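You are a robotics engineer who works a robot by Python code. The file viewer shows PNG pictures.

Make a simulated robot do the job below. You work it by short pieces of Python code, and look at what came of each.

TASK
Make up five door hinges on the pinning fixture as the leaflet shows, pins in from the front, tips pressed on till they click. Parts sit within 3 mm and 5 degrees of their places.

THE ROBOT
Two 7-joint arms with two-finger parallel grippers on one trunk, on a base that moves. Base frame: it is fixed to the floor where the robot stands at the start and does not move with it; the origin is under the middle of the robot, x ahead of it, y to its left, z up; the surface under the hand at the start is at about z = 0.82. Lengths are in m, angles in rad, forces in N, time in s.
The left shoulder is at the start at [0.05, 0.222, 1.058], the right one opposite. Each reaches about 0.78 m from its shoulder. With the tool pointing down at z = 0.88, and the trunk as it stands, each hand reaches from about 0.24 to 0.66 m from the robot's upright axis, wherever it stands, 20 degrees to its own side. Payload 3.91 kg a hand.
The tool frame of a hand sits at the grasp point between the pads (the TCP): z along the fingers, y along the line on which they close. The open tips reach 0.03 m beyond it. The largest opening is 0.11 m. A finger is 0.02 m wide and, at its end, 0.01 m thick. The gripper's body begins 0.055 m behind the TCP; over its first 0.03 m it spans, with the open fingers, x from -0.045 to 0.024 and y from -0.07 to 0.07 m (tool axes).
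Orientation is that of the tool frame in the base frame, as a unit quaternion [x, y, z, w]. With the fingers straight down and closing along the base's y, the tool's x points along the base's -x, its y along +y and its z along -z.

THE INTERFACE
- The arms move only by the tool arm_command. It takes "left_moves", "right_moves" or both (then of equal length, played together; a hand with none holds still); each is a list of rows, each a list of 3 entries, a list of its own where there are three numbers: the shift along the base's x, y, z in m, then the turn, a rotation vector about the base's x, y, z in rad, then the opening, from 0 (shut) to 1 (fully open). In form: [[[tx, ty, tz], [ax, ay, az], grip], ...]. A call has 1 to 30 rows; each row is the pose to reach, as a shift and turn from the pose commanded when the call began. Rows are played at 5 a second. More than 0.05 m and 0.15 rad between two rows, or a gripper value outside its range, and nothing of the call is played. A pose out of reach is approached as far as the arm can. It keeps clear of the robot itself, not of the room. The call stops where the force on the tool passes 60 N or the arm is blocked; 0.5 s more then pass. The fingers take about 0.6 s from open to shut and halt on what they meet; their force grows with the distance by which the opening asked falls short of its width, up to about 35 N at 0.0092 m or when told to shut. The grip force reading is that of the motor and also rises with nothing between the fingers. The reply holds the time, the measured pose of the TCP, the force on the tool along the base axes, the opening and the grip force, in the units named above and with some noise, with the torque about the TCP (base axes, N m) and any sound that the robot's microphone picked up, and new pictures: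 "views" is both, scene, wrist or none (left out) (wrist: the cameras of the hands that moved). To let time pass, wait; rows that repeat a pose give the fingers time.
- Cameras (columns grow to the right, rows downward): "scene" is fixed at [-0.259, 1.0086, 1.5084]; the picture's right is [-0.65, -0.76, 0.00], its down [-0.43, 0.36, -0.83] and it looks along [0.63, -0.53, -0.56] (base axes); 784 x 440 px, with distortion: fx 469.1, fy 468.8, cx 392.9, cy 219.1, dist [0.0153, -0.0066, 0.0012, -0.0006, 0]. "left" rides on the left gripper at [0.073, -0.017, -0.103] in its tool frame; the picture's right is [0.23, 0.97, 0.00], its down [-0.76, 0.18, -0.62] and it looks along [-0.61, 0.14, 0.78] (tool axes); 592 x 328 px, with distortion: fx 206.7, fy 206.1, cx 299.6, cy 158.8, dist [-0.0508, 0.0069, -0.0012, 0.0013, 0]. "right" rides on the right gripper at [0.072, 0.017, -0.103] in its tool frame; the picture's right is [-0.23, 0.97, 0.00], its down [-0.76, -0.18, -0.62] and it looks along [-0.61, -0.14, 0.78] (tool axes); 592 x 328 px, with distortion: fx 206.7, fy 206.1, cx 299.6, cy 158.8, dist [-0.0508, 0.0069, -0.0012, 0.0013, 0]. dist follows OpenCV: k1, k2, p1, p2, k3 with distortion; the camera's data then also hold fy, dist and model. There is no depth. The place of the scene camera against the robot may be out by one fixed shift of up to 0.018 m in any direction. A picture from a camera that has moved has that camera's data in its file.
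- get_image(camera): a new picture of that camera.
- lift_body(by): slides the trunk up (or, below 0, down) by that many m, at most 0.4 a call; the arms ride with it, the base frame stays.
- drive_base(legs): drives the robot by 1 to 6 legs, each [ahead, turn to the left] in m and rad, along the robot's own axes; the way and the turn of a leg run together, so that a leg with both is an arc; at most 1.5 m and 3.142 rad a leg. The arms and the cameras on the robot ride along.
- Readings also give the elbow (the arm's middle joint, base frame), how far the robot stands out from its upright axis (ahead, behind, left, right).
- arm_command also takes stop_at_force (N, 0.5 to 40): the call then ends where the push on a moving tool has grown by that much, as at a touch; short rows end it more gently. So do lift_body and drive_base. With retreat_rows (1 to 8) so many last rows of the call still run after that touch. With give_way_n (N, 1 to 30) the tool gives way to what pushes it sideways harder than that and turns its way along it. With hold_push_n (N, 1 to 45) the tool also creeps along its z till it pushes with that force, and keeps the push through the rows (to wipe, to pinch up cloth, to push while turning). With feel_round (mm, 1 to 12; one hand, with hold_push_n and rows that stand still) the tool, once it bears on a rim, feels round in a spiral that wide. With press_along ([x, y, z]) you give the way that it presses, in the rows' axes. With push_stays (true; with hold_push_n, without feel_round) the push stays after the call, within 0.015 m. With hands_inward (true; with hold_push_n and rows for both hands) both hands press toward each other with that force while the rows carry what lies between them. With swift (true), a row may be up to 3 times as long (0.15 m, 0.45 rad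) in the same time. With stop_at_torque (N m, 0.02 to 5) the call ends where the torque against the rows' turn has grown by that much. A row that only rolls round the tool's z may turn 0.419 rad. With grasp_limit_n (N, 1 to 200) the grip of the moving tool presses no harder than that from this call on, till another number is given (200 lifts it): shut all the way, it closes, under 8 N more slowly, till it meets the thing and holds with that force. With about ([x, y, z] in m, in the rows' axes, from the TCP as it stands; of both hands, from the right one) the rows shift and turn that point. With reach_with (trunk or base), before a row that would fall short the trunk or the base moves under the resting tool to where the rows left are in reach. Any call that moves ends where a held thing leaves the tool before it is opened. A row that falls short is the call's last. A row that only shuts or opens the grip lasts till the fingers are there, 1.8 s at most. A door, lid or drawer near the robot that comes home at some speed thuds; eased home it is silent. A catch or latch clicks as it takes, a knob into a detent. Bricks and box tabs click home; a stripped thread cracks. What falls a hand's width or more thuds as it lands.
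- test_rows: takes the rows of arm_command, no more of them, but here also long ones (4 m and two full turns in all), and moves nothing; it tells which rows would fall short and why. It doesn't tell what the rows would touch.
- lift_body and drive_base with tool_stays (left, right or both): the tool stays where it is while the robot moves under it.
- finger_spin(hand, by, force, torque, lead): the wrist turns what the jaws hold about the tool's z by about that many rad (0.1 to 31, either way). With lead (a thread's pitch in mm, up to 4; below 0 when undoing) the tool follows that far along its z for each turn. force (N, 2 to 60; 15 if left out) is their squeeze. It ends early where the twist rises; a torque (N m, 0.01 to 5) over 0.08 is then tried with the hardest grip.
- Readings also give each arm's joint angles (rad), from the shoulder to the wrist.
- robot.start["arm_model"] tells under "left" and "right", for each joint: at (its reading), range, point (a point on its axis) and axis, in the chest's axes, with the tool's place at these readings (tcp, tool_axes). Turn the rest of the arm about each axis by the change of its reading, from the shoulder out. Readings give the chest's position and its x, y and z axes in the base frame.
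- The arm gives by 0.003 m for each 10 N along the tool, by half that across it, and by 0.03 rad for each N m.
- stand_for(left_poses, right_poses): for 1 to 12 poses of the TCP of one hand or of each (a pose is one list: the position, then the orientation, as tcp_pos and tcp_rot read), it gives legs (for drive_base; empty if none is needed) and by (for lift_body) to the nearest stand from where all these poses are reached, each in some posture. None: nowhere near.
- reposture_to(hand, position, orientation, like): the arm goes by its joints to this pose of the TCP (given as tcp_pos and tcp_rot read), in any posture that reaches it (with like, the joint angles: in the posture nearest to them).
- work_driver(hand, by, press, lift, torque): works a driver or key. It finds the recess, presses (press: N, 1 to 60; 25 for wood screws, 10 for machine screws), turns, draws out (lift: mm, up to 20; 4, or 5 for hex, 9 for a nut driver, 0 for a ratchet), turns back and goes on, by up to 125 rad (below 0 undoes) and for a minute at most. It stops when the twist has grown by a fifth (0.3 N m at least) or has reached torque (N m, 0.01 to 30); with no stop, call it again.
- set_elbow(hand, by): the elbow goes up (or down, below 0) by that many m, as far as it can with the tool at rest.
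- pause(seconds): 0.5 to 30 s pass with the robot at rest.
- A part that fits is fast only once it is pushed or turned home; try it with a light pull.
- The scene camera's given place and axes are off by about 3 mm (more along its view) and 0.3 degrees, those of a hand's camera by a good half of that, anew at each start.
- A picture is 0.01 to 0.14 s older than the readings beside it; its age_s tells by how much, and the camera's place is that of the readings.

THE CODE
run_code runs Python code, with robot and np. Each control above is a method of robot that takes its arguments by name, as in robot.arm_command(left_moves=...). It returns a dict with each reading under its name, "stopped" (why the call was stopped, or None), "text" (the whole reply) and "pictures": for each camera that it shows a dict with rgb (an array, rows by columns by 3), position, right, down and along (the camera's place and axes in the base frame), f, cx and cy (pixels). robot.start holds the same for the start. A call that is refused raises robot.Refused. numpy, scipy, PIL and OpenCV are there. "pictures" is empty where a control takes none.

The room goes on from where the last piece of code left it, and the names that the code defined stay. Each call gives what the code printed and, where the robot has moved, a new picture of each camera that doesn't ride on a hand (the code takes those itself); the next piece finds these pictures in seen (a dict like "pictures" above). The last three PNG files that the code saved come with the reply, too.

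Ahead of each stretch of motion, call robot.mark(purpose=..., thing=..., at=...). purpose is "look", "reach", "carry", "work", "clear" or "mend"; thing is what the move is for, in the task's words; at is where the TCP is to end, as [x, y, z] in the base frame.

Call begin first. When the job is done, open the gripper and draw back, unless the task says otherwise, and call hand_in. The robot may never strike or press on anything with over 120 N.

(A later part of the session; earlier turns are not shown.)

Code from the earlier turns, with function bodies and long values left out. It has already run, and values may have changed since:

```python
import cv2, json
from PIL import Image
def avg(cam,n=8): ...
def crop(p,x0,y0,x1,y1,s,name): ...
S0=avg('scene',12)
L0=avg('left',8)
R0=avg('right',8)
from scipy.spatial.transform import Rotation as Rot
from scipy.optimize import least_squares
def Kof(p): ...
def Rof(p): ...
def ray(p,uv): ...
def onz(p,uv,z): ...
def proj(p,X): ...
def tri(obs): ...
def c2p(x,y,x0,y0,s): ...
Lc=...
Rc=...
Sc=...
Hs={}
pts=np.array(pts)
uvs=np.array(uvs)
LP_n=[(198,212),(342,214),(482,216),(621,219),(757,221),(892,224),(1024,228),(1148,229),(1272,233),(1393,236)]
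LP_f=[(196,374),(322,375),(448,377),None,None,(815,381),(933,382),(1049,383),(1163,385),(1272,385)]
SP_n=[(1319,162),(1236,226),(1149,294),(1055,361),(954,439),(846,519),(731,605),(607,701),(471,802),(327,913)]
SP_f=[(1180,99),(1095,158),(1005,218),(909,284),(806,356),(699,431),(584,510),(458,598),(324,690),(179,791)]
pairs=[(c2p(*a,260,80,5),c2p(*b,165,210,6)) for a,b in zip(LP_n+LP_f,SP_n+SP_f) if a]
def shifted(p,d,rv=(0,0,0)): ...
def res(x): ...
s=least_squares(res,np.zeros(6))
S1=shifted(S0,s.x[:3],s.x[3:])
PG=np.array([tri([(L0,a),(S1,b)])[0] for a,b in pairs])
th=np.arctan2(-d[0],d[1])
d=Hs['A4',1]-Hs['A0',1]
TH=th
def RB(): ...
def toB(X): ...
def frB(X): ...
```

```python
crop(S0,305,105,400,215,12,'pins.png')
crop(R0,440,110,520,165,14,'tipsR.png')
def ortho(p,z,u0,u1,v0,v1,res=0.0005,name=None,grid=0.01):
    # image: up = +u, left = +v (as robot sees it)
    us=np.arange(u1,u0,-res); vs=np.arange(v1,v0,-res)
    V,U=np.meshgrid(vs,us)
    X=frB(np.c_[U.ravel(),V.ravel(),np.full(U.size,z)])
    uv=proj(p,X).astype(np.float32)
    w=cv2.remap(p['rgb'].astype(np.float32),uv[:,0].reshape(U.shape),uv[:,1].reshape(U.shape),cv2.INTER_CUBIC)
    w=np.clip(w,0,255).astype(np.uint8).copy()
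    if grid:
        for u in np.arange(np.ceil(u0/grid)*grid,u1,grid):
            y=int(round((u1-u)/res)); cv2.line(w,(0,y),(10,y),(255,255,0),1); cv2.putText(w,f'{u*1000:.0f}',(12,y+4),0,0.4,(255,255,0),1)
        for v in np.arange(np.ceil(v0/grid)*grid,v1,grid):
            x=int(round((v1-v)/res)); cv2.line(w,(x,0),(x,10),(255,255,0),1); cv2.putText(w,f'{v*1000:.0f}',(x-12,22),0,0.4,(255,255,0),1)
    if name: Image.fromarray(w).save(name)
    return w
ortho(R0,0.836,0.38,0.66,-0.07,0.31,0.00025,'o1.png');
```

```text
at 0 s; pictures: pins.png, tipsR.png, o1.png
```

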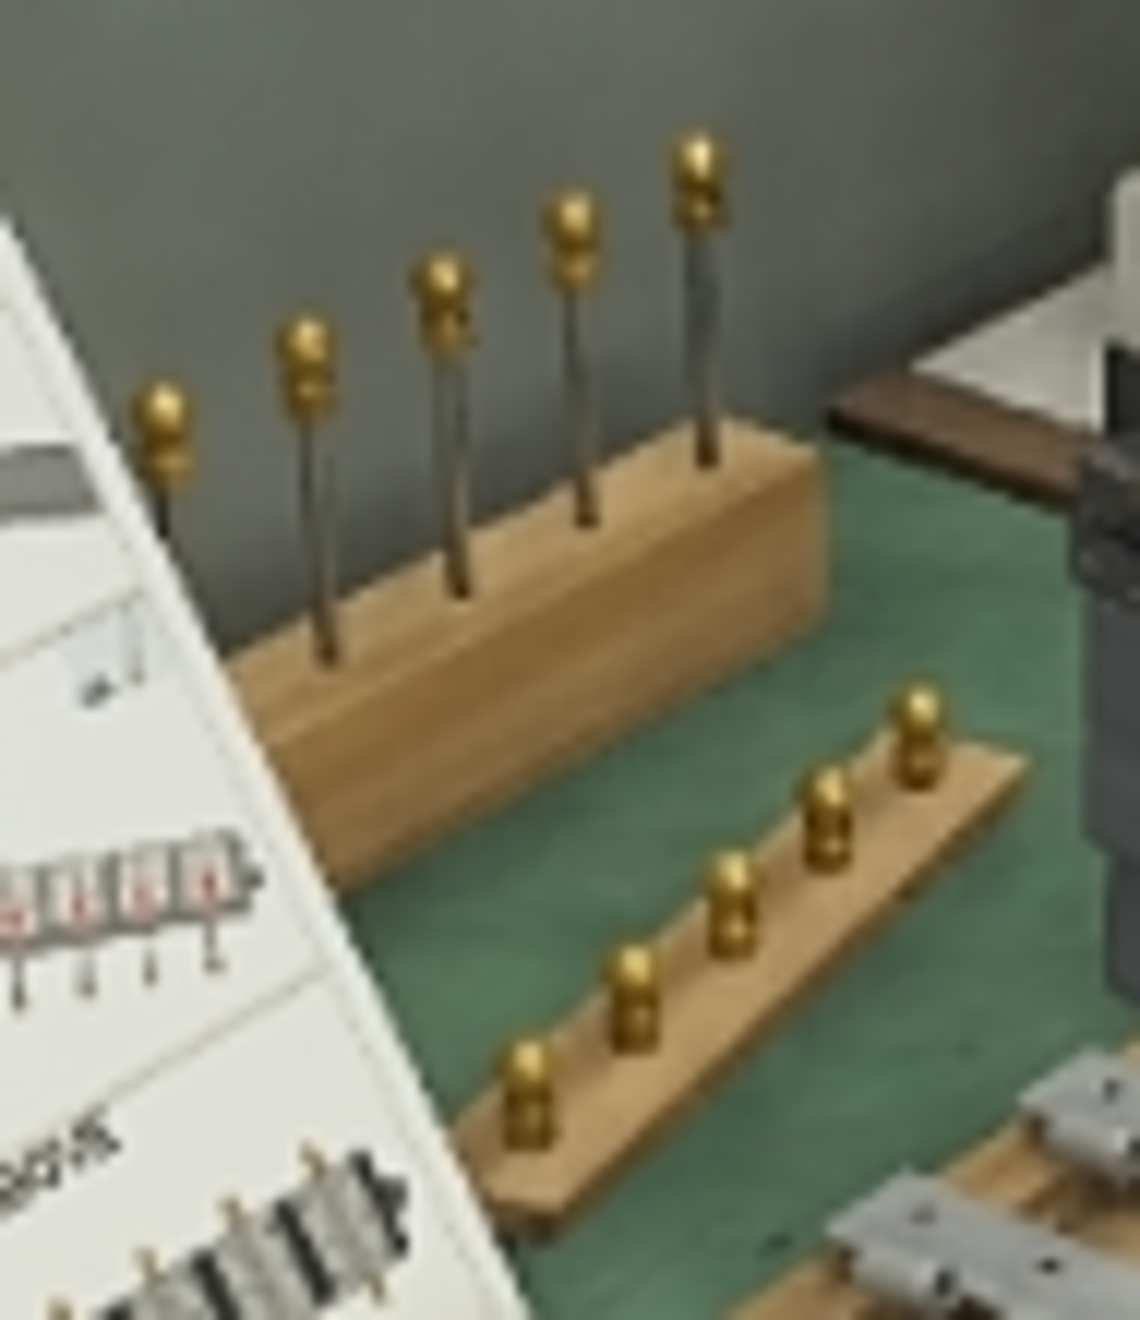

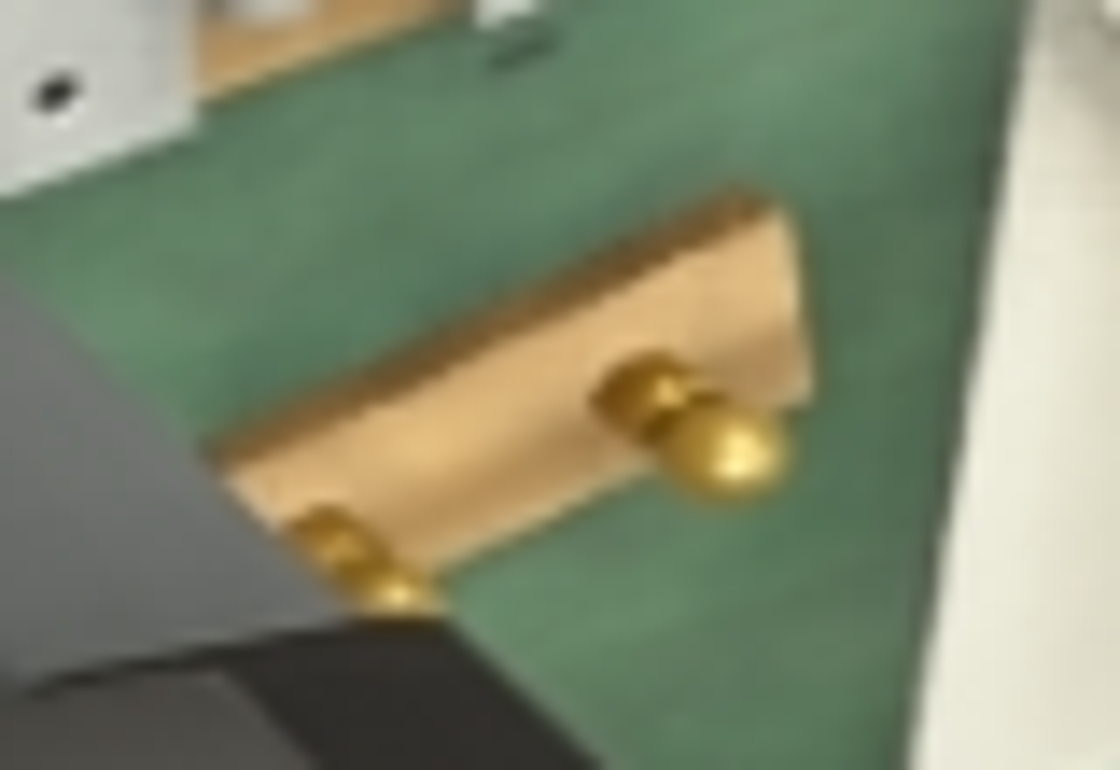

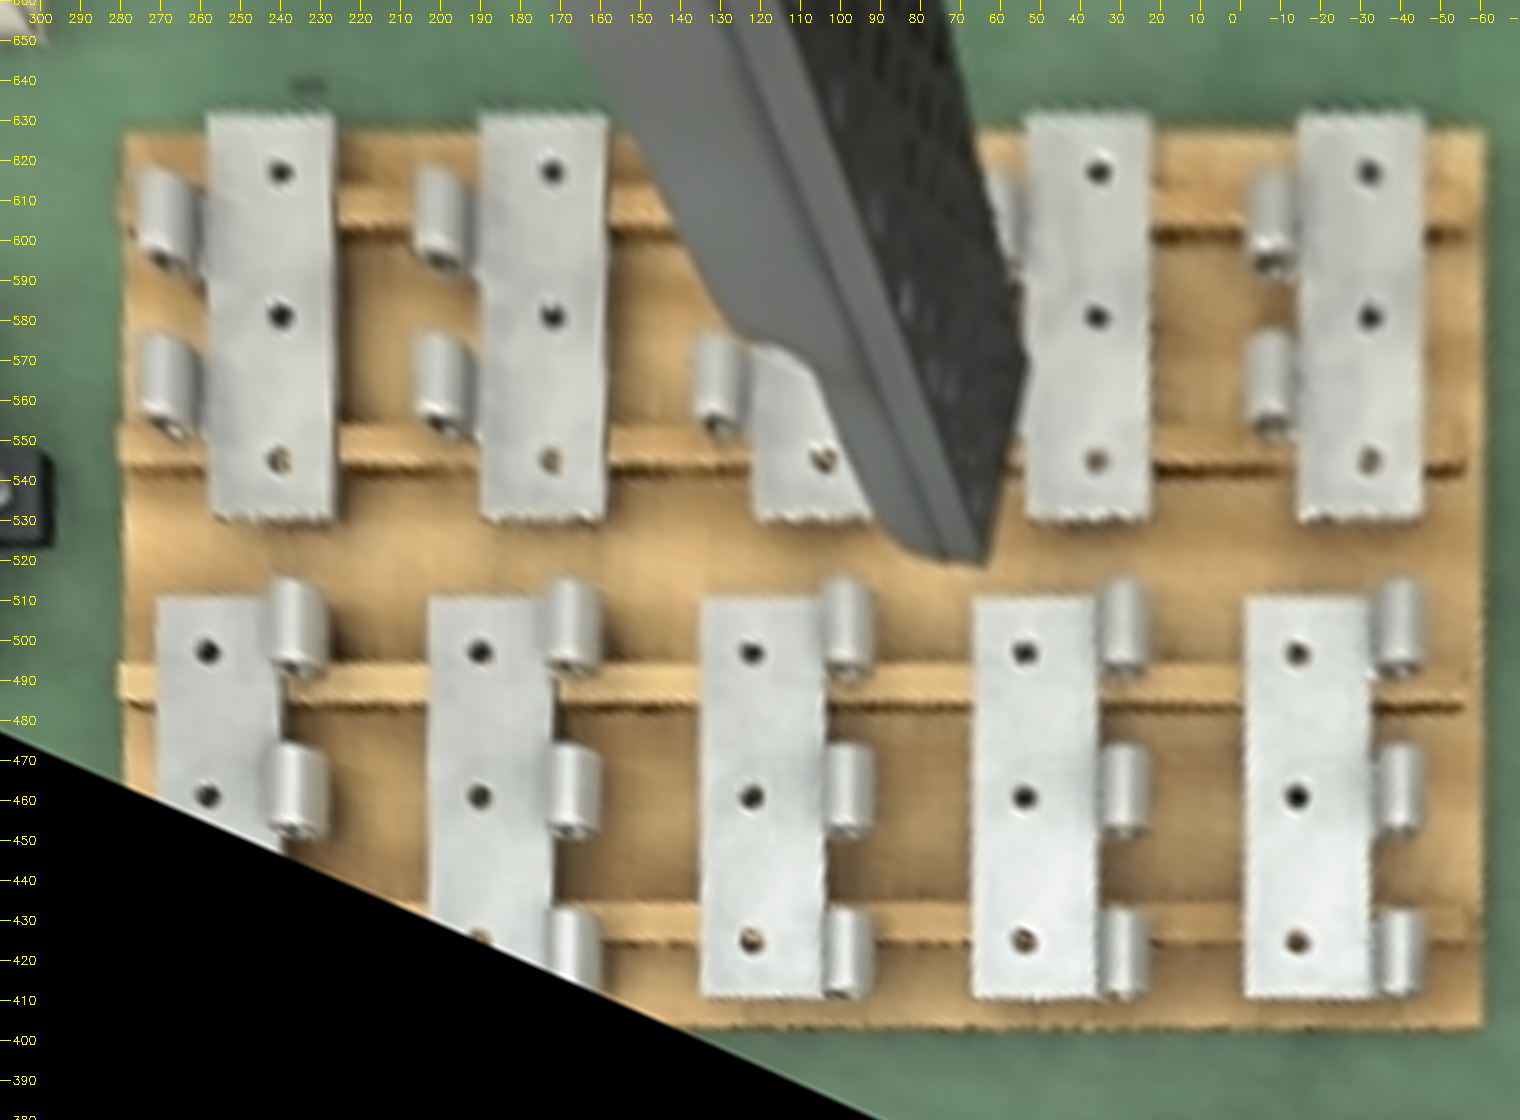

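```python
def sp(x,y): return c2p(x,y,305,105,12)
def rp(x,y): return c2p(x,y,440,110,14)
print('tip0 ball',[toB(tri([(S1,sp(527,1067)),(R0,rp(724,446))])[0]),tri([(S1,sp(527,1067)),(R0,rp(724,446))])[1]])
X,e=tri([(S1,sp(555,1213)),(R0,rp(783,203))]);print('strip corner',toB(X),e)
X,e=tri([(S1,sp(775,1243)),(R0,rp(520,48))]);print('table spot',toB(X),e)
for z in [0.826]:
    print('tips base',toB(onz(S1,[sp(529,1135),sp(634,1037),sp(733,944),sp(829,856),sp(919,773)],z)))
print('tip balls',toB(onz(S1,[sp(527,1067),sp(632,970),sp(732,878),sp(827,792),sp(918,710)],0.845)))
print('strip',toB(onz(S1,[sp(555,1213),sp(1031,760),sp(895,722)],0.826)))
b=onz(S1,[sp(826,605),sp(345,890)],0.82);print('block bottom',toB(b))
def heightat(p,uv,xy):
    d=ray(p,uv)[0];o=p['position']; t=((np.array(xy)-o[:2])@d[:2])/(d[:2]@d[:2]); return o+t*d
t=heightat(S1,sp(822,452),b[0,:2]);print('block top',toB(t))
pb=onz(S1,[sp(326,660),sp(459,593),sp(586,522),sp(707,461)],t[2]);print('pin base',toB(pb))
for q,uv,uv2,uv3 in zip(pb,[sp(307,342),sp(443,279),sp(573,215),sp(699,157)],[sp(306,314),sp(442,250),sp(572,188),sp(699,130)],[sp(311,410),sp(448,347),sp(577,282),sp(702,222)]):
    print(toB(heightat(S1,uv,q[:2])),toB(heightat(S1,uv2,q[:2]))[2],toB(heightat(S1,uv3,q[:2]))[2])
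# leaflet
lb=onz(S1,[(213,311),(350,217),(159.5,274)],0.82);print('leaflet bottom',toB(lb))
X,e=tri([(S1,(350,217)),(R0,c2p(1227,528,270,0,5))]);print(toB(X),e)
X,e=tri([(S1,(213,311)),(L0,c2p(968,461,260,80,5))]);print(toB(X),e)
print(toB(onz(R0,[c2p(1172,850,270,0,5)],0.82)))
def onv(p,uv,v):
    d=toB(ray(p,uv)[0]);o=toB(p['position']); return o+d*(v-o[1])/d[1]
print('top L',onv(S1,(133,174.5),toB(lb[0])[1]),'top R',onv(S1,(299,108),toB(lb[1])[1]))
print('table',toB(onz(S1,[(519,191),(49,306),(375,141),(300,410),(400,308)],0.82)))
print('table',toB(onz(L0,[(25,36),(300,32),(560,43)],0.82)))
print('floor legs',toB(onz(S1,[(473,377),(486,363)],0.0)))
```

```text
tip0 ball [array([0.7153, 0.2585, 0.847 ]), [array([0.12, 0.19]), array([0.14, 0.26])]]
strip corner [0.6914 0.2775 0.8269] [array([0.11, 0.16]), array([0.12, 0.22])]
table spot [0.6545 0.2454 0.8169] [array([0.13, 0.16]), array([0.13, 0.24])]
tips base [[0.72   0.2547 0.826 ]
 [0.7298 0.2068 0.826 ]
 [0.7397 0.1588 0.826 ]
 [0.7492 0.1106 0.826 ]
 [0.7587 0.0627 0.826 ]]
tip balls [[0.7186 0.2555 0.845 ]
 [0.7286 0.2077 0.845 ]
 [0.7385 0.1597 0.845 ]
 [0.748  0.1122 0.845 ]
 [0.7574 0.0643 0.845 ]]
strip [[0.6931 0.2761 0.826 ]
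 [0.7403 0.0398 0.826 ]
 [0.7811 0.0445 0.826 ]]
block bottom [[ 0.8462 -0.0066  0.82  ]
 [ 0.8405  0.1885  0.82  ]]
block top [ 0.8462 -0.0066  0.8651]
pin base [[0.8667 0.1629 0.8651]
 [0.8658 0.115  0.8651]
 [0.8677 0.0641 0.8651]
 [0.8669 0.0164 0.8651]]
[0.8656 0.1617 0.95  ] 0.9572046232219776 0.9323538717013543
[0.865  0.1142 0.9503] 0.9578575239867807 0.9323119108913733
[0.8672 0.0636 0.9498] 0.9570351932124767 0.9318227820027877
[0.8662 0.0157 0.9503] 0.957571067465078 0.9325243170952864
leaflet bottom [[0.6566 0.7329 0.82  ]
 [0.6643 0.3121 0.82  ]
 [0.8475 0.7356 0.82  ]]
[0.6634 0.3135 0.8217] [array([-0.14, -0.18]), array([-0.15, -0.26])]
[0.6526 0.7349 0.8246] [array([-0.14, -0.18]), array([-0.02, -0.19])]
[[0.8579 0.319  0.82  ]]
top L [0.8104 0.7329 1.0801] top R [0.8136 0.3121 1.0822]
table [[ 0.3704 -0.0798  0.82  ]
 [ 0.933   0.9237  0.82  ]
 [ 0.9101 -0.0936  0.82  ]
 [ 0.3544  0.7814  0.82  ]
 [ 0.3626  0.4993  0.82  ]]
table [[ 0.3724 -0.0818  0.82  ]
 [ 0.373   0.3636  0.82  ]
 [ 0.3736  0.7881  0.82  ]]
floor legs [[ 0.4105 -0.0438  0.    ]
 [ 0.4022 -0.1325  0.    ]]
at 0 s; pictures: none, as the robot has not moved
```

```python
U=np.array([1.,0,0]);V=np.array([0,1.,0]);Z=np.array([0,0,1.])
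def unit(a): a=np.array(a,float); return a/np.linalg.norm(a)
def Rxz(x,z):
    z=unit(z); x=np.array(x,float); x=unit(x-z*(x@z)); return np.c_[x,np.cross(z,x),z]
def hd(a): a=np.radians(a); return np.array([np.cos(a),np.sin(a),0])
# poses are (p,R) in bench axes
def poseB(r,h): return toB(r[h+'_tcp_pos']), RB().T@Rot.from_quat(r[h+'_tcp_rot']).as_matrix()
last=robot.start
def emu(pose,stand,dz=0):
    # bench pose -> pose in base frame as if the robot stood at stand=(u,v,heading deg)
    p,R=pose; Q=Rot.from_euler('z',-stand[2],degrees=True).as_matrix()
    return Q@(p-np.array([stand[0],stand[1],dz])),Q@R
def test_emu(h,poses,stand,dz=0):
    p0=np.array(robot.start[h+'_tcp_pos']);R0_=Rot.from_quat(robot.start[h+'_tcp_rot']).as_matrix()
    rows=[]
    for q in poses:
        p,R=emu(q,stand,dz); rows.append([list(p-p0),list(Rot.from_matrix(R@R0_.T).as_rotvec()),1.0])
    r=robot.test_rows(**{h+'_moves':rows}); return r
st=(0.05,0.45,45)
for xs in [V,-V]:
    Rl=Rxz(xs,-Z)
    r=test_emu('right',[(np.array([0.5,0.4,0.95]),Rl),(np.array([0.46,0.258,0.86]),Rl),(np.array([0.544,0.815,0.92]),Rl),(np.array([0.544,0.815,0.88]),Rl),(np.array([0.46,-0.014,0.86]),Rl),(np.array([0.58,-0.032,0.86]),Rl),(np.array([0.544,0.365,0.88]),Rl)],st)
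    print(r['text']); print(r.keys())
```

```text
right hand would fall short: row 1, 2, 3, 4, 5 (row 1: joint 3, 7 at its end (1 is at the shoulder); short by 0.016 m and 0.105 rad; another posture of the arm reaches the last pose; with reach_with the robot looks for a place from which the rows are in reach)
dict_keys(['stopped', 'text', 'right hand would fall short', 'pictures'])
right hand would fall short: row 5 (row 5: joint 2 at its end (1 is at the shoulder); short by 0.135 m and 0.0 rad; another posture of the arm reaches the last pose; with reach_with the robot looks for a place from which the rows are in reach)
dict_keys(['stopped', 'text', 'right hand would fall short', 'pictures'])
at 0 s; pictures: scene
```

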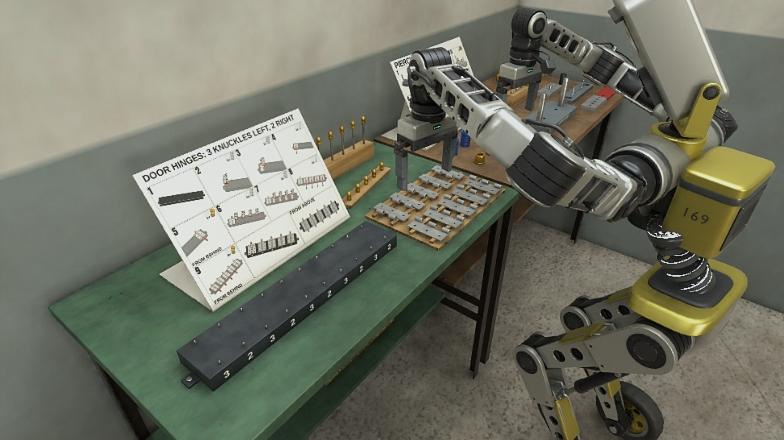

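```python
AM=robot.start['arm_model']
def rotm(a,t):
    K=np.array([[0,-a[2],a[1]],[a[2],0,-a[0]],[-a[1],a[0],0]]); return np.eye(3)+np.sin(t)*K+(1-np.cos(t))*K@K
AMn={h:dict(at=np.array(m['at']),rg=np.array(m['range']),pt=np.array(m['point']),ax=np.array([unit(a) for a in m['axis']]),tcp=np.array(m['tcp']),R=np.array(m['tool_axes']).T) for h,m in AM.items()}
def fk(h,q):
    m=AMn[h];R=np.eye(3);t=np.zeros(3);pts=[];axs=[]
    for i in range(7):
        pts.append(R@m['pt'][i]+t);axs.append(R@m['ax'][i])
        Ri=rotm(m['ax'][i],q[i]-m['at'][i]); t=t+R@(m['pt'][i]-Ri@m['pt'][i]); R=R@Ri
    return R@m['tcp']+t,R@m['R'],np.array(pts),np.array(axs)
for h in ['left','right']:
    p,R,pts_,axs=fk(h,np.zeros(7)); print(h,p,R,pts_,axs,sep='\n')
def ik(h,p,R,q0,it=80,cen=0.15):
    m=AMn[h];q=np.array(q0,float);lo,hi=m['rg'].T;mid=(lo+hi)/2;half=(hi-lo)/2
    for k in range(it):
        pp,RR,pts,axs=fk(h,q)
        e=np.r_[p-pp,0.3*Rot.from_matrix(R@RR.T).as_rotvec()]
        J=np.r_[np.cross(axs,pp-pts).T,0.3*axs.T]
        Jp=J.T@np.linalg.inv(J@J.T+1e-4*np.eye(6))
        s=(q-mid)/half; g=-s**5*cen*3 if k<it-10 else 0*s
        dq=Jp@e+(np.eye(7)-Jp@J)@g
        dq*=min(1,0.3/max(1e-9,np.abs(dq).max()))
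        q=np.clip(q+dq,lo,hi)
    pp,RR,pts,axs=fk(h,q)
    return q,np.linalg.norm(np.r_[p-pp,0.3*Rot.from_matrix(R@RR.T).as_rotvec()]),min((q-lo).min(),(hi-q).min()),pts
rng=np.random.default_rng(0)
def best(h,pose,stand,dz=0,n=8,show=True,name=''):
    p,R=emu(pose,stand,dz);p=p-np.array([0,0,1.058]);out=[]
    lo,hi=AMn[h]['rg'].T
    for i in range(n):
        q,e,mg,pts=ik(h,p,R,AMn[h]['at'] if i==0 else lo+(hi-lo)*(0.15+0.7*rng.random(7)),it=60)
        if e<0.002: out.append((mg,q,pts[3]))
    out.sort(key=lambda a:-a[0]);res=[]
    for o in out:
        if all(np.abs(o[1]-r[1]).max()>0.5 for r in res): res.append(o)
    if show:
        if not res: print(name,'NONE')
        for o in res[:2]: print(name,round(o[0],2),np.round(o[1],2),'elbow',np.round(o[2]+[0,0,1.058+dz],2))
    return res
def c_(a): return np.cos(np.radians(a))
def s_(a): return np.sin(np.radians(a))
def survey(st,dz,h='right'):
    print('stand',st,dz)
    Rl=Rxz(-V,-Z)
    for n,p in [('A0',(0.46,0.258,0.86)),('A4',(0.46,-0.014,0.86)),('B4',(0.58,-0.032,0.86)),('S1',(0.544,0.815,0.88)),('S5',(0.544,0.365,0.88))]:
        best(h,(np.array(p),Rl),st,dz,name=n,n=5)
survey((0.05,0.45,45),0.05)
```

```text
left
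[ 0.0499  0.222  -0.7756]
[[-1.      0.     -0.0001]
 [ 0.      1.     -0.0002]
 [ 0.0001 -0.0002 -1.    ]]
[[ 0.05    0.1578  0.    ]
 [ 0.05    0.2222  0.    ]
 [ 0.05    0.2222 -0.0893]
 [ 0.07    0.2221 -0.2976]
 [ 0.0499  0.2221 -0.3897]
 [ 0.0499  0.2221 -0.5856]
 [ 0.05    0.2221 -0.6406]]
[[ 0.     -1.      0.    ]
 [ 1.      0.     -0.0001]
 [ 0.0001  0.      1.    ]
 [ 0.0001 -1.      0.    ]
 [ 0.0001  0.0001  1.    ]
 [ 0.0001 -1.      0.0001]
 [ 0.0001  0.0002  1.    ]]
right
[ 0.0501 -0.2223 -0.7756]
[[-1.  0. -0.]
 [ 0.  1.  0.]
 [ 0.  0. -1.]]
[[ 0.05   -0.1578  0.    ]
 [ 0.05   -0.2222  0.    ]
 [ 0.05   -0.2223 -0.0892]
 [ 0.07   -0.2222 -0.2976]
 [ 0.05   -0.2222 -0.3898]
 [ 0.0501 -0.2223 -0.5856]
 [ 0.0501 -0.2223 -0.6406]]
[[ 0.     -1.      0.    ]
 [-1.      0.     -0.0001]
 [ 0.0001 -0.     -1.    ]
 [ 0.0001 -1.      0.    ]
 [ 0.     -0.     -1.    ]
 [ 0.0001 -1.     -0.    ]
 [-0.      0.     -1.    ]]
stand (0.05, 0.45, 45) 0.05
A0 0.06 [ 0.79  2.24 -1.42  2.45  1.49 -0.9  -0.51] elbow [-0.07 -0.47  1.23]
A0 0.06 [-0.93  0.67  1.05  2.45 -1.96  1.89  2.41] elbow [-0.12 -0.42  0.97]
A4 0.78 [ 2.1   0.98  1.59  1.73  1.34  1.08 -0.3 ] elbow [ 0.18 -0.48  1.18]
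A4 0.12 [-1.03  0.46  1.56  1.73 -2.02  1.86  1.35] elbow [-0.17 -0.37  0.98]
B4 0.47 [ 0.44  2.09 -1.71  1.26 -0.43  0.86  1.01] elbow [-0.01 -0.49  1.23]
B4 0.43 [ 0.96  2.14 -1.77  1.26 -0.96  1.03  1.27] elbow [-0.07 -0.48  1.19]
S1 0.44 [ 1.47  0.04 -1.44  0.56  1.41 -1.55 -0.27] elbow [ 0.35 -0.22  1.08]
S5 0.33 [ 0.77  1.75 -1.    2.18  1.55 -1.32 -0.31] elbow [ 0.03 -0.52  1.14]
S5 0.31 [-0.6   1.28  0.61  2.18  1.37 -1.7  -0.36] elbow [ 0.02 -0.51  1.04]
at 0 s; pictures: none, as the robot has not moved
```

```python
r=robot.get_image(camera='right'); print(r.keys(), r['text'])
def pinR_pick(al,w): # camera under; tool tilted al from straight down toward w
    z=-Z*c_(al)+hd(w)*s_(al); return Rxz(-Z,z)
def pinR_ins(al):
    return Rxz(U,U*c_(al)-Z*s_(al))
for st,dz in [((0.045,0.50,42),0.04)]:
    for xs,nm in [(-V,'cam right'),(V,'cam left')]:
        print(nm)
        for n,p in [('A0',(0.46,0.258,0.86)),('B0',(0.58,0.24,0.86)),('S1',(0.544,0.815,0.88))]:
            best('right',(np.array(p),Rxz(xs,-Z)),st,dz,name=n,n=5)
    R=pinR_pick(60,-12); best('right',(np.array([0.865,0.213,0.945])-0.022*R[:,2],R),st,dz,name='pin1',n=5)
    R=pinR_ins(60)
    for u in (0.368,0.482): best('right',(np.array([u,0.79,0.8585])-0.022*R[:,2],R),st,dz,name='ins',n=5)
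```

```text
dict_keys(['stopped', 'text', 'taken', 'pictures']) taken
cam right
A0 0.15 [ 0.88  2.3  -1.47  2.37  1.59 -0.96 -0.75] elbow [-0.09 -0.46  1.22]
A0 0.15 [ 1.89  0.13  1.9   2.37  1.6   1.09 -0.15] elbow [ 0.33 -0.28  1.18]
B0 0.62 [1.79 0.21 1.86 1.89 1.46 1.19 0.25] elbow [ 0.33 -0.3   1.15]
B0 0.55 [ 0.89  2.02 -1.33  1.89  1.73 -1.13 -0.96] elbow [-0.03 -0.5   1.17]
S1 0.47 [ 1.51  0.21 -1.55  0.89  1.52 -1.54 -0.16] elbow [ 0.34 -0.26  1.08]
S1 0.02 [ 1.56  0.21 -1.67  0.89 -1.51  1.49  2.98] elbow [ 0.35 -0.26  1.09]
cam left
A0 0.15 [ 0.89  2.3  -1.47  2.37  1.59 -0.96  2.39] elbow [-0.09 -0.46  1.21]
A0 0.15 [ 1.8   0.1   1.87  2.37 -1.51 -1.18 -0.14] elbow [ 0.34 -0.27  1.16]
B0 0.55 [ 0.92  2.01 -1.35  1.89  1.72 -1.14  2.18] elbow [-0.03 -0.5   1.17]
B0 0.15 [ 1.98  0.28  1.96  1.89  1.3   1.   -2.85] elbow [ 0.31 -0.32  1.2 ]
S1 0.53 [ 1.57  0.21 -1.69  0.89 -1.49  1.48 -0.16] elbow [ 0.35 -0.26  1.1 ]
S1 0.05 [ 1.07 -0.31  0.13  0.89 -0.29 -1.95  2.41] elbow [ 0.31 -0.13  0.98]
pin1 0.89 [ 1.03  1.68 -1.26  1.41  0.66 -0.7   1.26] elbow [ 0.04 -0.52  1.11]
pin1 0.85 [ 0.77  0.45  1.04  1.41 -0.17 -1.12 -0.37] elbow [ 0.24 -0.37  0.92]
ins 0.39 [ 1.73 -0.01 -1.91  1.65  1.34 -1.6  -0.74] elbow [ 0.34 -0.2   1.14]
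ins 0.39 [ 1.75 -0.01 -1.93  1.65 -1.78  1.58  2.4 ] elbow [ 0.34 -0.2   1.14]
ins 0.49 [ 1.69  0.21 -1.91  1.53 -1.91  1.52  2.11] elbow [ 0.34 -0.26  1.13]
ins 0.44 [ 1.64  0.22 -1.84  1.53  1.18 -1.57 -1.06] elbow [ 0.34 -0.27  1.11]
at 0 s; pictures: none, as the robot has not moved
```

```python
ps=[robot.get_image(camera='right')['pictures']['right'] for _ in range(10)]
print('noise',np.std([p['position'] for p in ps],0),np.std([p['along'] for p in ps],0), np.std([p['rgb'].astype(float) for p in ps],0).mean())
# nominal mounts from the start readings
MNT={}
for h,p in (('left',L0),('right',R0)):
    Rt=Rot.from_quat(robot.start[h+'_tcp_rot']).as_matrix(); 
    print(h,Rt.T@(p['position']-robot.start[h+'_tcp_pos']),'\n',Rt.T@Rof(p))
from scipy.spatial.transform import Slerp
LOG=[]
def say(r,h='right'):
    p,R=poseB(r,h)
    print(f"t={r['time_s']} stop={r['stopped']} p={p} x={R[:,0]} z={R[:,2]} F={toB(r[h+'_wrist_force'])} M={toB(r[h+'_moment'])} w={r[h+'_width']} ff={r[h+'_finger_force']} q={r[h+'_joint angles']}")
    known=('time_s','left_','right_','trunk','robot x','stands','chest')
    for l in r['text'].split('\n'):
        if not l.startswith(known) and l.strip(): print('   >>',l)
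GR={'left':1.0,'right':1.0}
def path_rows(h,wps,grips=None,vmax=0.04,wmax=0.12,blend=0.03,start=None,nmin=2,hold=0,ease=True):
    """wps: list of (p,R) bench poses. Smooth path through them, rows relative to the current pose."""
    p0,R0_=start if start is not None else poseB(last,h)
    P=[p0]+[np.array(w[0],float) for w in wps]; Rs=[R0_]+[w[1] for w in wps]
    G=[GR[h]]+(list(grips) if grips is not None else [GR[h]]*len(wps))
    cost=[max(np.linalg.norm(P[i+1]-P[i])/vmax,np.linalg.norm(Rot.from_matrix(Rs[i+1]@Rs[i].T).as_rotvec())/wmax,1e-3) for i in range(len(wps))]
    T=np.r_[0,np.cumsum(cost)]
    sl=Slerp(T,Rot.from_matrix(np.array(Rs)))
    n=max(nmin,int(np.ceil(T[-1]+(2 if ease and T[-1]>2 else 0))))
    # trapezoid speed
    sp_=np.ones(n)
    if ease and n>=5: sp_[0]=0.4;sp_[1]=0.8;sp_[-1]=0.25;sp_[-2]=0.6
    ts=np.cumsum(sp_)/sp_.sum()*T[-1]; ts[-1]=T[-1]
    Pa=np.array(P); rows=[]
    for t in ts:
        t=min(t,T[-1]); hw=min(blend/vmax,t,T[-1]-t)
        tt=np.linspace(t-hw,t+hw,9)
        p=np.array([np.interp(tt,T,Pa[:,k]).mean() for k in range(3)])
        R=sl([t]).as_matrix()[0]
        rows.append([list(frB(p-p0)),list(frB(Rot.from_matrix(R@R0_.T).as_rotvec())),float(np.clip(np.interp(t,T,G),0,1))])
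    rows+= [rows[-1]]*hold
    return rows
def play(h,rows,show=True,**kw):
    global last
    while rows:
        part=rows[:30]; rest=rows[30:]
        r=robot.arm_command(**{h+'_moves':part},**kw); last=r; LOG.append(r['text']); GR[h]=part[-1][2]
        if r['stopped'] or not rest: break
        t0=np.array(part[-1][0]);Q=Rot.from_rotvec(part[-1][1])
        rows=[[list(np.array(a)-t0),list((Rot.from_rotvec(b)*Q.inv()).as_rotvec()),g] for a,b,g in rest]
    if show: say(r,h)
    return r
def test(h,wps,**kw):
    p0,R0_=poseB(last,h)
    rows=[[list(frB(np.array(p)-p0)),list(frB(Rot.from_matrix(R@R0_.T).as_rotvec())),GR[h]] for p,R in wps]
    print('TEST:',robot.test_rows(**{h+'_moves':rows})['text'])
def go(h,wps,grips=None,vmax=0.04,wmax=0.12,blend=0.03,hold=0,nmin=2,start=None,show=True,**kw):
    return play(h,path_rows(h,wps,grips,vmax,wmax,blend,start=start,hold=hold,nmin=nmin),show=show,**kw)
def mark(purpose,thing,at): robot.mark(purpose=purpose,thing=thing,at=[float(a) for a in frB(at)])
RL=Rxz(-V,-Z)
test('right',[((0.46,-0.014,0.93),RL),((0.46,-0.014,0.858),RL),((0.44,-0.014,1.0),RL)])
```

```text
noise [0. 0. 0.] [0. 0. 0.] 4.448905547428751
left [ 0.0717 -0.017  -0.1034] 
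 [[ 0.2284 -0.7618 -0.6063]
 [ 0.9736  0.179   0.1418]
 [ 0.0005 -0.6226  0.7825]]
right [ 0.0713  0.0171 -0.1038] 
 [[-0.227  -0.7611 -0.6076]
 [ 0.9739 -0.1772 -0.1419]
 [ 0.0003 -0.624   0.7815]]
TEST: every row is in reach
at 0 s; pictures: scene
```

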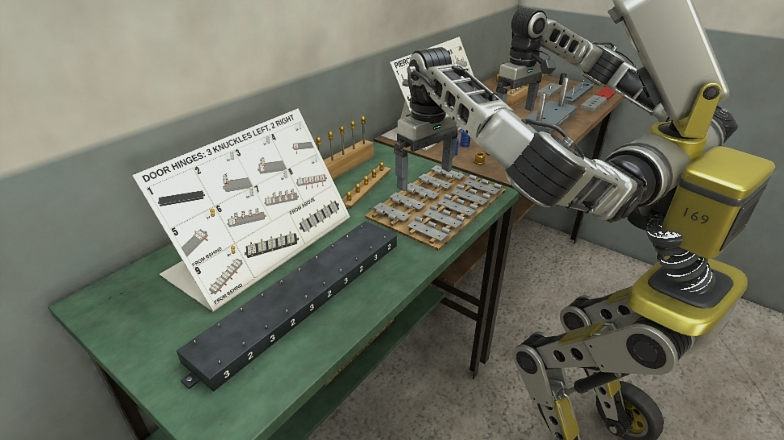

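```python
PICS=[]   # (name, picture) of the right camera, for calibration
PAIRS={'left':[],'right':[]}
def snap(name,h='right',n=6,save=True,s=2.5):
    p=avg(h,n); p['name']=name; p['hand']=h; PICS.append(p)
    PAIRS[h].append((np.array(last[h+'_tcp_pos']),np.array(last[h+'_tcp_rot']),p['position'],Rof(p)))
    if save: crop(p,0,0,592,328,s,f'{h}_cam.png')
    return p
R0['name']='R0';R0['hand']='right';L0['name']='L0';L0['hand']='left';PICS+=[R0,L0]
mark('reach','3-knuckle leaf',(0.46,-0.0165,0.858))
go('right',[((0.46,-0.0165,0.925),RL)])
p=snap('hovA4')
```

```text
t=3.9 stop=None p=[ 0.4605 -0.0177  0.9254] x=[ 0.0004 -1.     -0.0056] z=[ 0.0006  0.0056 -1.    ] F=[ 0.0648  0.2929 -0.1   ] M=[0.0184 0.0369 0.    ] w=0.1103 ff=0.0 q=[1.672, -0.065, -1.508, 1.18, 1.644, -1.658, -0.536]
   >> right joints allow a turn about the tool's z of: [3.491, -2.443]
at 4 s; pictures: scene, right_cam.png
```

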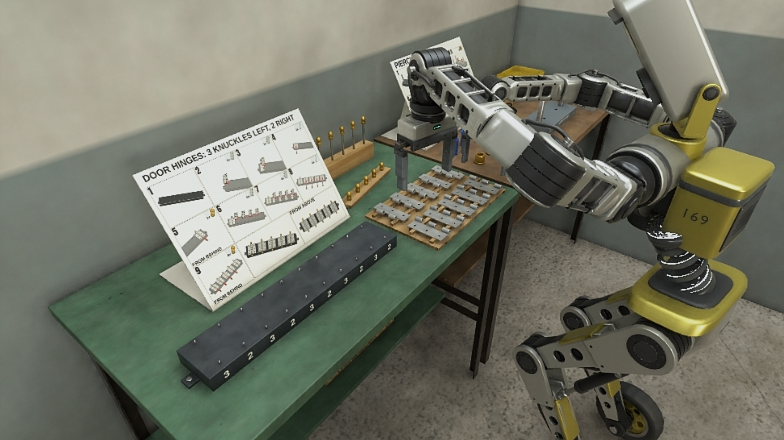

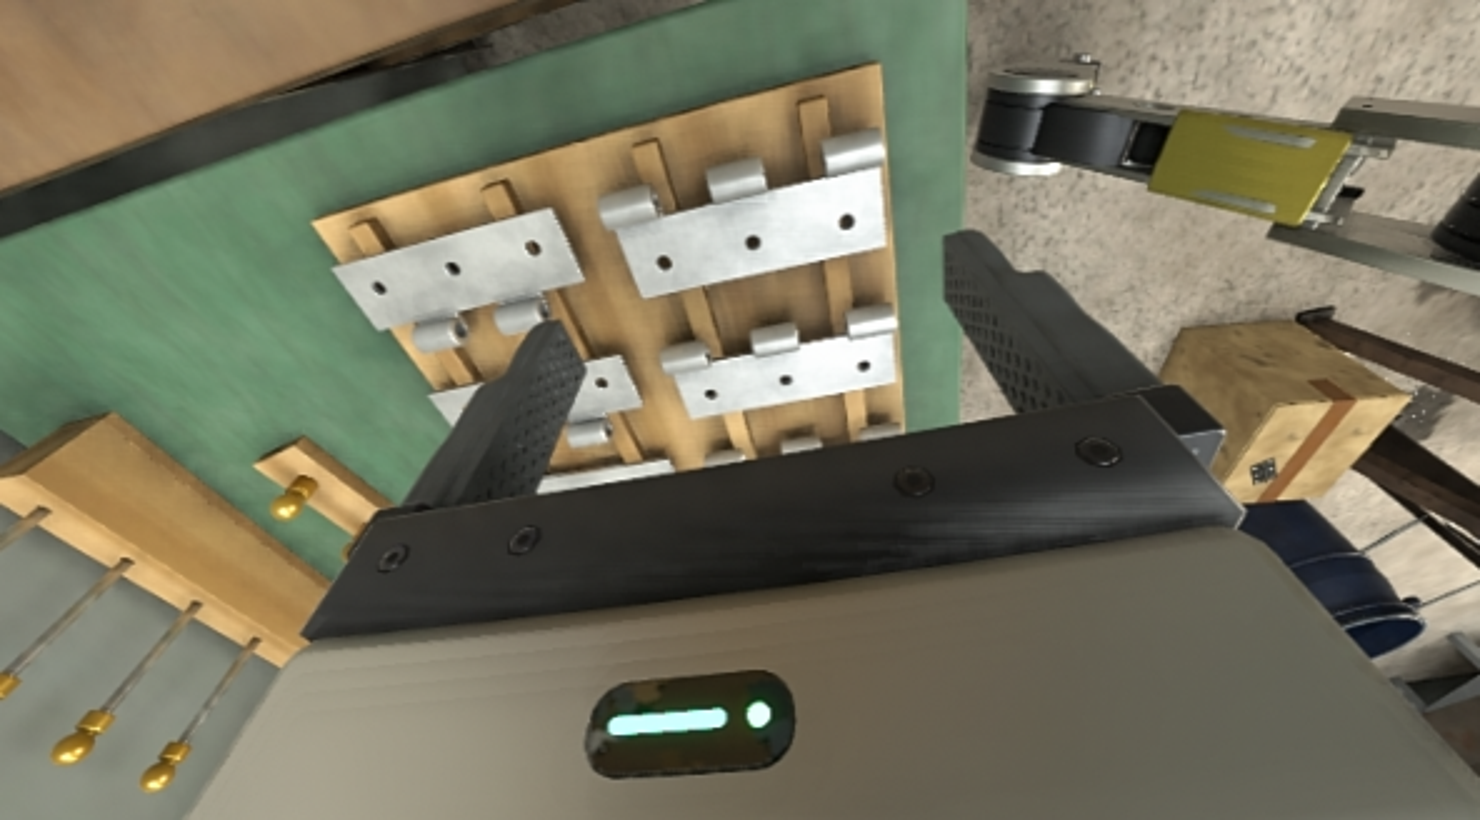

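```python
q=PICS[-1]
crop(q,440,100,592,300,6,'floor.png')
def f(x,y): return c2p(x,y,0,0,2.5)
for n,uv in [('box near corner',(1182,328)),('box corner',(1300,320)),('leg foot',(1305,315)),('box',(1160,385)),('bucket',(1250,510)),('bucket2',(1290,570)),('wheel',(985,160)),('wheel',(990,80))]:
    print(n,toB(onz(q,[f(*uv)],0.0)))
def refine(p,uv,r=5,dark=True):
    g=p['rgb'].mean(2) if dark!='blue' else p['rgb'][:,:,2]
    x,y=uv
    for it in range(4):
        xi,yi=int(round(x)),int(round(y)); R_=int(r+3)
        w=g[yi-R_:yi+R_+1,xi-R_:xi+R_+1]; yy,xx=np.mgrid[yi-R_:yi+R_+1,xi-R_:xi+R_+1]
        d=np.hypot(xx-x,yy-y); bg=np.median(w[(d>r)&(d<r+2)])
        a=(bg-w) if dark else (w-bg)
        mx=a[d<=r].max(); a=np.clip(a/(0.55*mx),0,1); a=np.where(a<0.15,0,a)*(d<=r)
        x=(a*xx).sum()/a.sum(); y=(a*yy).sum()/a.sum()
    return np.array([x,y])
OBS={}  # (picname, pointname) -> uv
def find_holes(p,keys,X,r=None):
    for k in keys:
        uv=proj(p,X[k])[0]; d=(X[k]-p['position'])@p['along']
        rr=max(3,0.0045*206/d) if r is None else r
        uv2=refine(p,uv,rr,'blue'); OBS[p['name'],k]=uv2; print(k,np.round(uv2-uv,2),toB(onz(p,[uv2],0.836))[0])
HX={}
for i in range(5):
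    for j in range(3):
        HX['A%d'%i,j]=frB([0.424+0.036*j,0.258-0.068*i,0.836]); HX['B%d'%i,j]=frB([0.544+0.036*j,0.240-0.068*i,0.836])
find_holes(q,[(a,j) for a in ('A4','A3','B4') for j in range(3)]+[('B3',0)],HX)
```

```text
box near corner [[-0.4144  0.7445  0.    ]]
box corner [[-0.6996  0.7863  0.    ]]
leg foot [[-0.7061  0.7737  0.    ]]
box [[-0.406   0.9179  0.    ]]
bucket [[-0.8529  1.5551  0.    ]]
bucket2 [[-1.1586  2.0025  0.    ]]
wheel [[0.0677 0.2549 0.    ]]
wheel [[0.0632 0.1193 0.    ]]
('A4', 0) [ 0.52 -0.02] [ 0.4235 -0.0139  0.836 ]
('A4', 1) [ 0.12 -0.01] [ 0.4599 -0.014   0.836 ]
('A4', 2) [-0.   -0.07] [ 0.496  -0.0141  0.836 ]
('A3', 0) [0.25 0.44] [0.4238 0.0547 0.836 ]
('A3', 1) [0.02 0.29] [0.4601 0.0544 0.836 ]
('A3', 2) [-0.03  0.41] [0.4962 0.0546 0.836 ]
('B4', 0) [-0.25 -0.07] [ 0.5442 -0.0321  0.836 ]
('B4', 1) [-0.51 -0.16] [ 0.5804 -0.0323  0.836 ]
('B4', 2) [-0.67 -0.19] [ 0.6166 -0.0324  0.836 ]
('B3', 0) [-0.42  0.09] [0.5445 0.036  0.836 ]
at 4 s; pictures: floor.png
```

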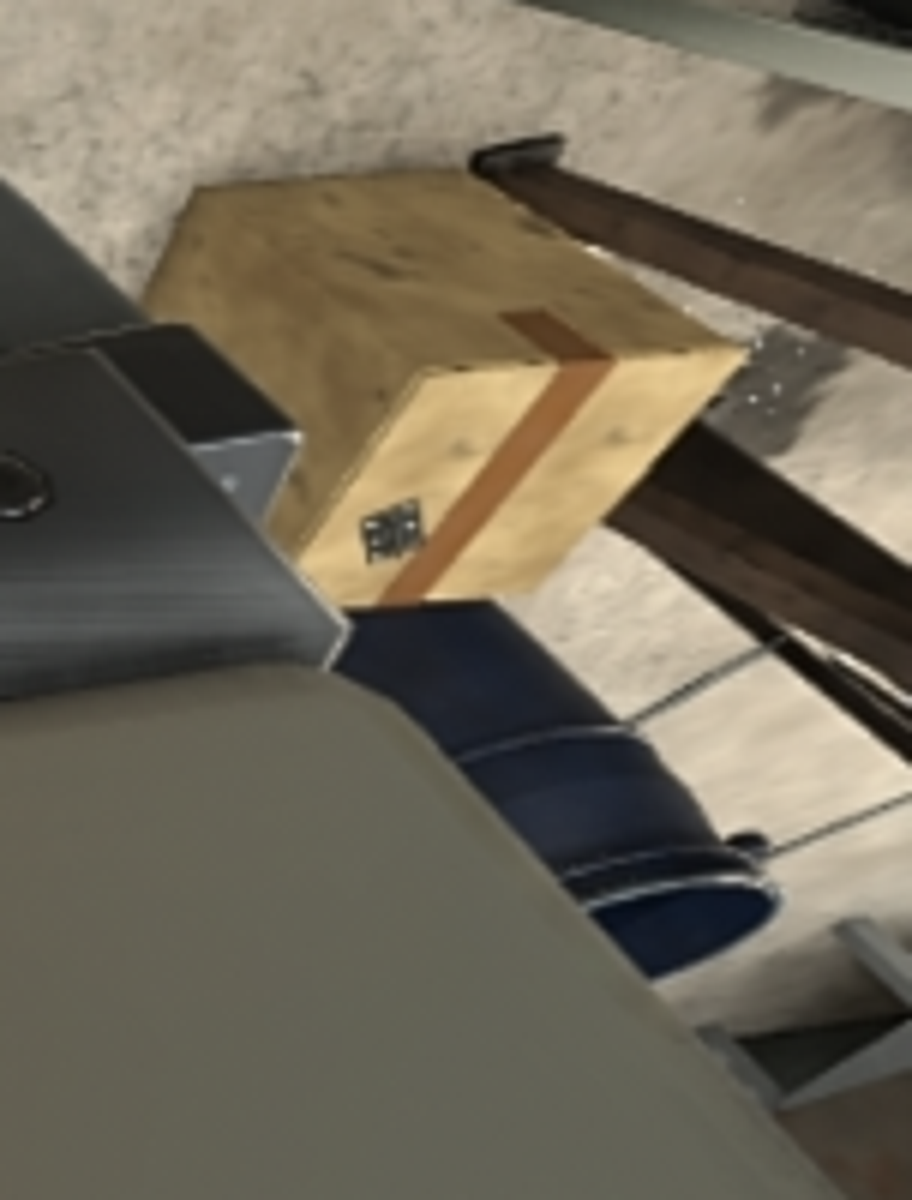

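```python
def mount(h):
    ts=[];Rs=[]
    for tp,tq,cp,cR in PAIRS[h]:
        Rt=Rot.from_quat(tq).as_matrix(); Rs.append(Rt.T@cR)
    Rm=Rot.from_matrix(np.array(Rs)).mean().as_matrix()
    for tp,tq,cp,cR in PAIRS[h]:
        ts.append((cR@Rm.T).T@(cp-tp))
    return np.mean(ts,0),Rm
for h,p in (('left',L0),('right',R0)): PAIRS[h].append((np.array(robot.start[h+'_tcp_pos']),np.array(robot.start[h+'_tcp_rot']),p['position'],Rof(p)))
def tcp_of(p):
    t,Rm=mount(p['hand']); R=Rof(p)@Rm.T
    return toB(p['position']-R@t),RB().T@R
print(mount('right'),tcp_of(PICS[-1]))
go('right',[((0.460,-0.0165,0.8595),RL)],vmax=0.02,stop_at_force=8)
p=snap('downA4',save=False)
print(tcp_of(p))
r=robot.arm_command(right_moves=[[[0,0,0],[0,0,0],0.0]],grasp_limit_n=15); last=r; GR['right']=0.0; say(r)
p=snap('gripA4')
find_holes(p,[('A4',j) for j in range(3)],HX)
```

```text
(array([ 0.0714,  0.0172, -0.1039]), array([[-0.2284, -0.7616, -0.6064],
       [ 0.9736, -0.1785, -0.1425],
       [ 0.0003, -0.6229,  0.7823]])) (array([ 0.4604, -0.018 ,  0.9254]), array([[-0.0011, -1.    ,  0.0003],
       [-1.    ,  0.0011,  0.0043],
       [-0.0043, -0.0002, -1.    ]]))
t=7.0 stop=None p=[ 0.4586 -0.0137  0.8591] x=[-0.0024 -1.      0.0072] z=[ 0.0006 -0.0072 -1.    ] F=[0.0216 0.0976 0.3   ] M=[ 0.0195 -0.0043  0.01  ] w=0.1103 ff=0.0 q=[1.574, -0.068, -1.599, 1.196, 1.581, -1.553, -0.522]
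   >> right joints allow a turn about the tool's z of: [3.491, -2.443]
(array([ 0.4599, -0.0159,  0.8595]), array([[-0.0025, -1.    ,  0.0001],
       [-1.    ,  0.0025, -0.0071],
       [ 0.0071, -0.0001, -1.    ]]))
t=8.3 stop=None p=[ 0.4581 -0.0133  0.859 ] x=[-0.0024 -1.      0.0072] z=[ 0.0006 -0.0072 -1.    ] F=[-0.1089  0.4338 -0.1   ] M=[-0.0033  0.0315  0.05  ] w=0.0998 ff=14.3 q=[1.574, -0.068, -1.599, 1.197, 1.58, -1.553, -0.52]
   >> right joints allow a turn about the tool's z of: [3.491, -2.443]
('A4', 0) [1.48 0.49] [ 0.423  -0.0134  0.836 ]
('A4', 1) [0.88 0.28] [ 0.4594 -0.0136  0.836 ]
('A4', 2) [0.58 0.26] [ 0.4957 -0.0137  0.836 ]
at 8 s; pictures: scene, right_cam.png
```

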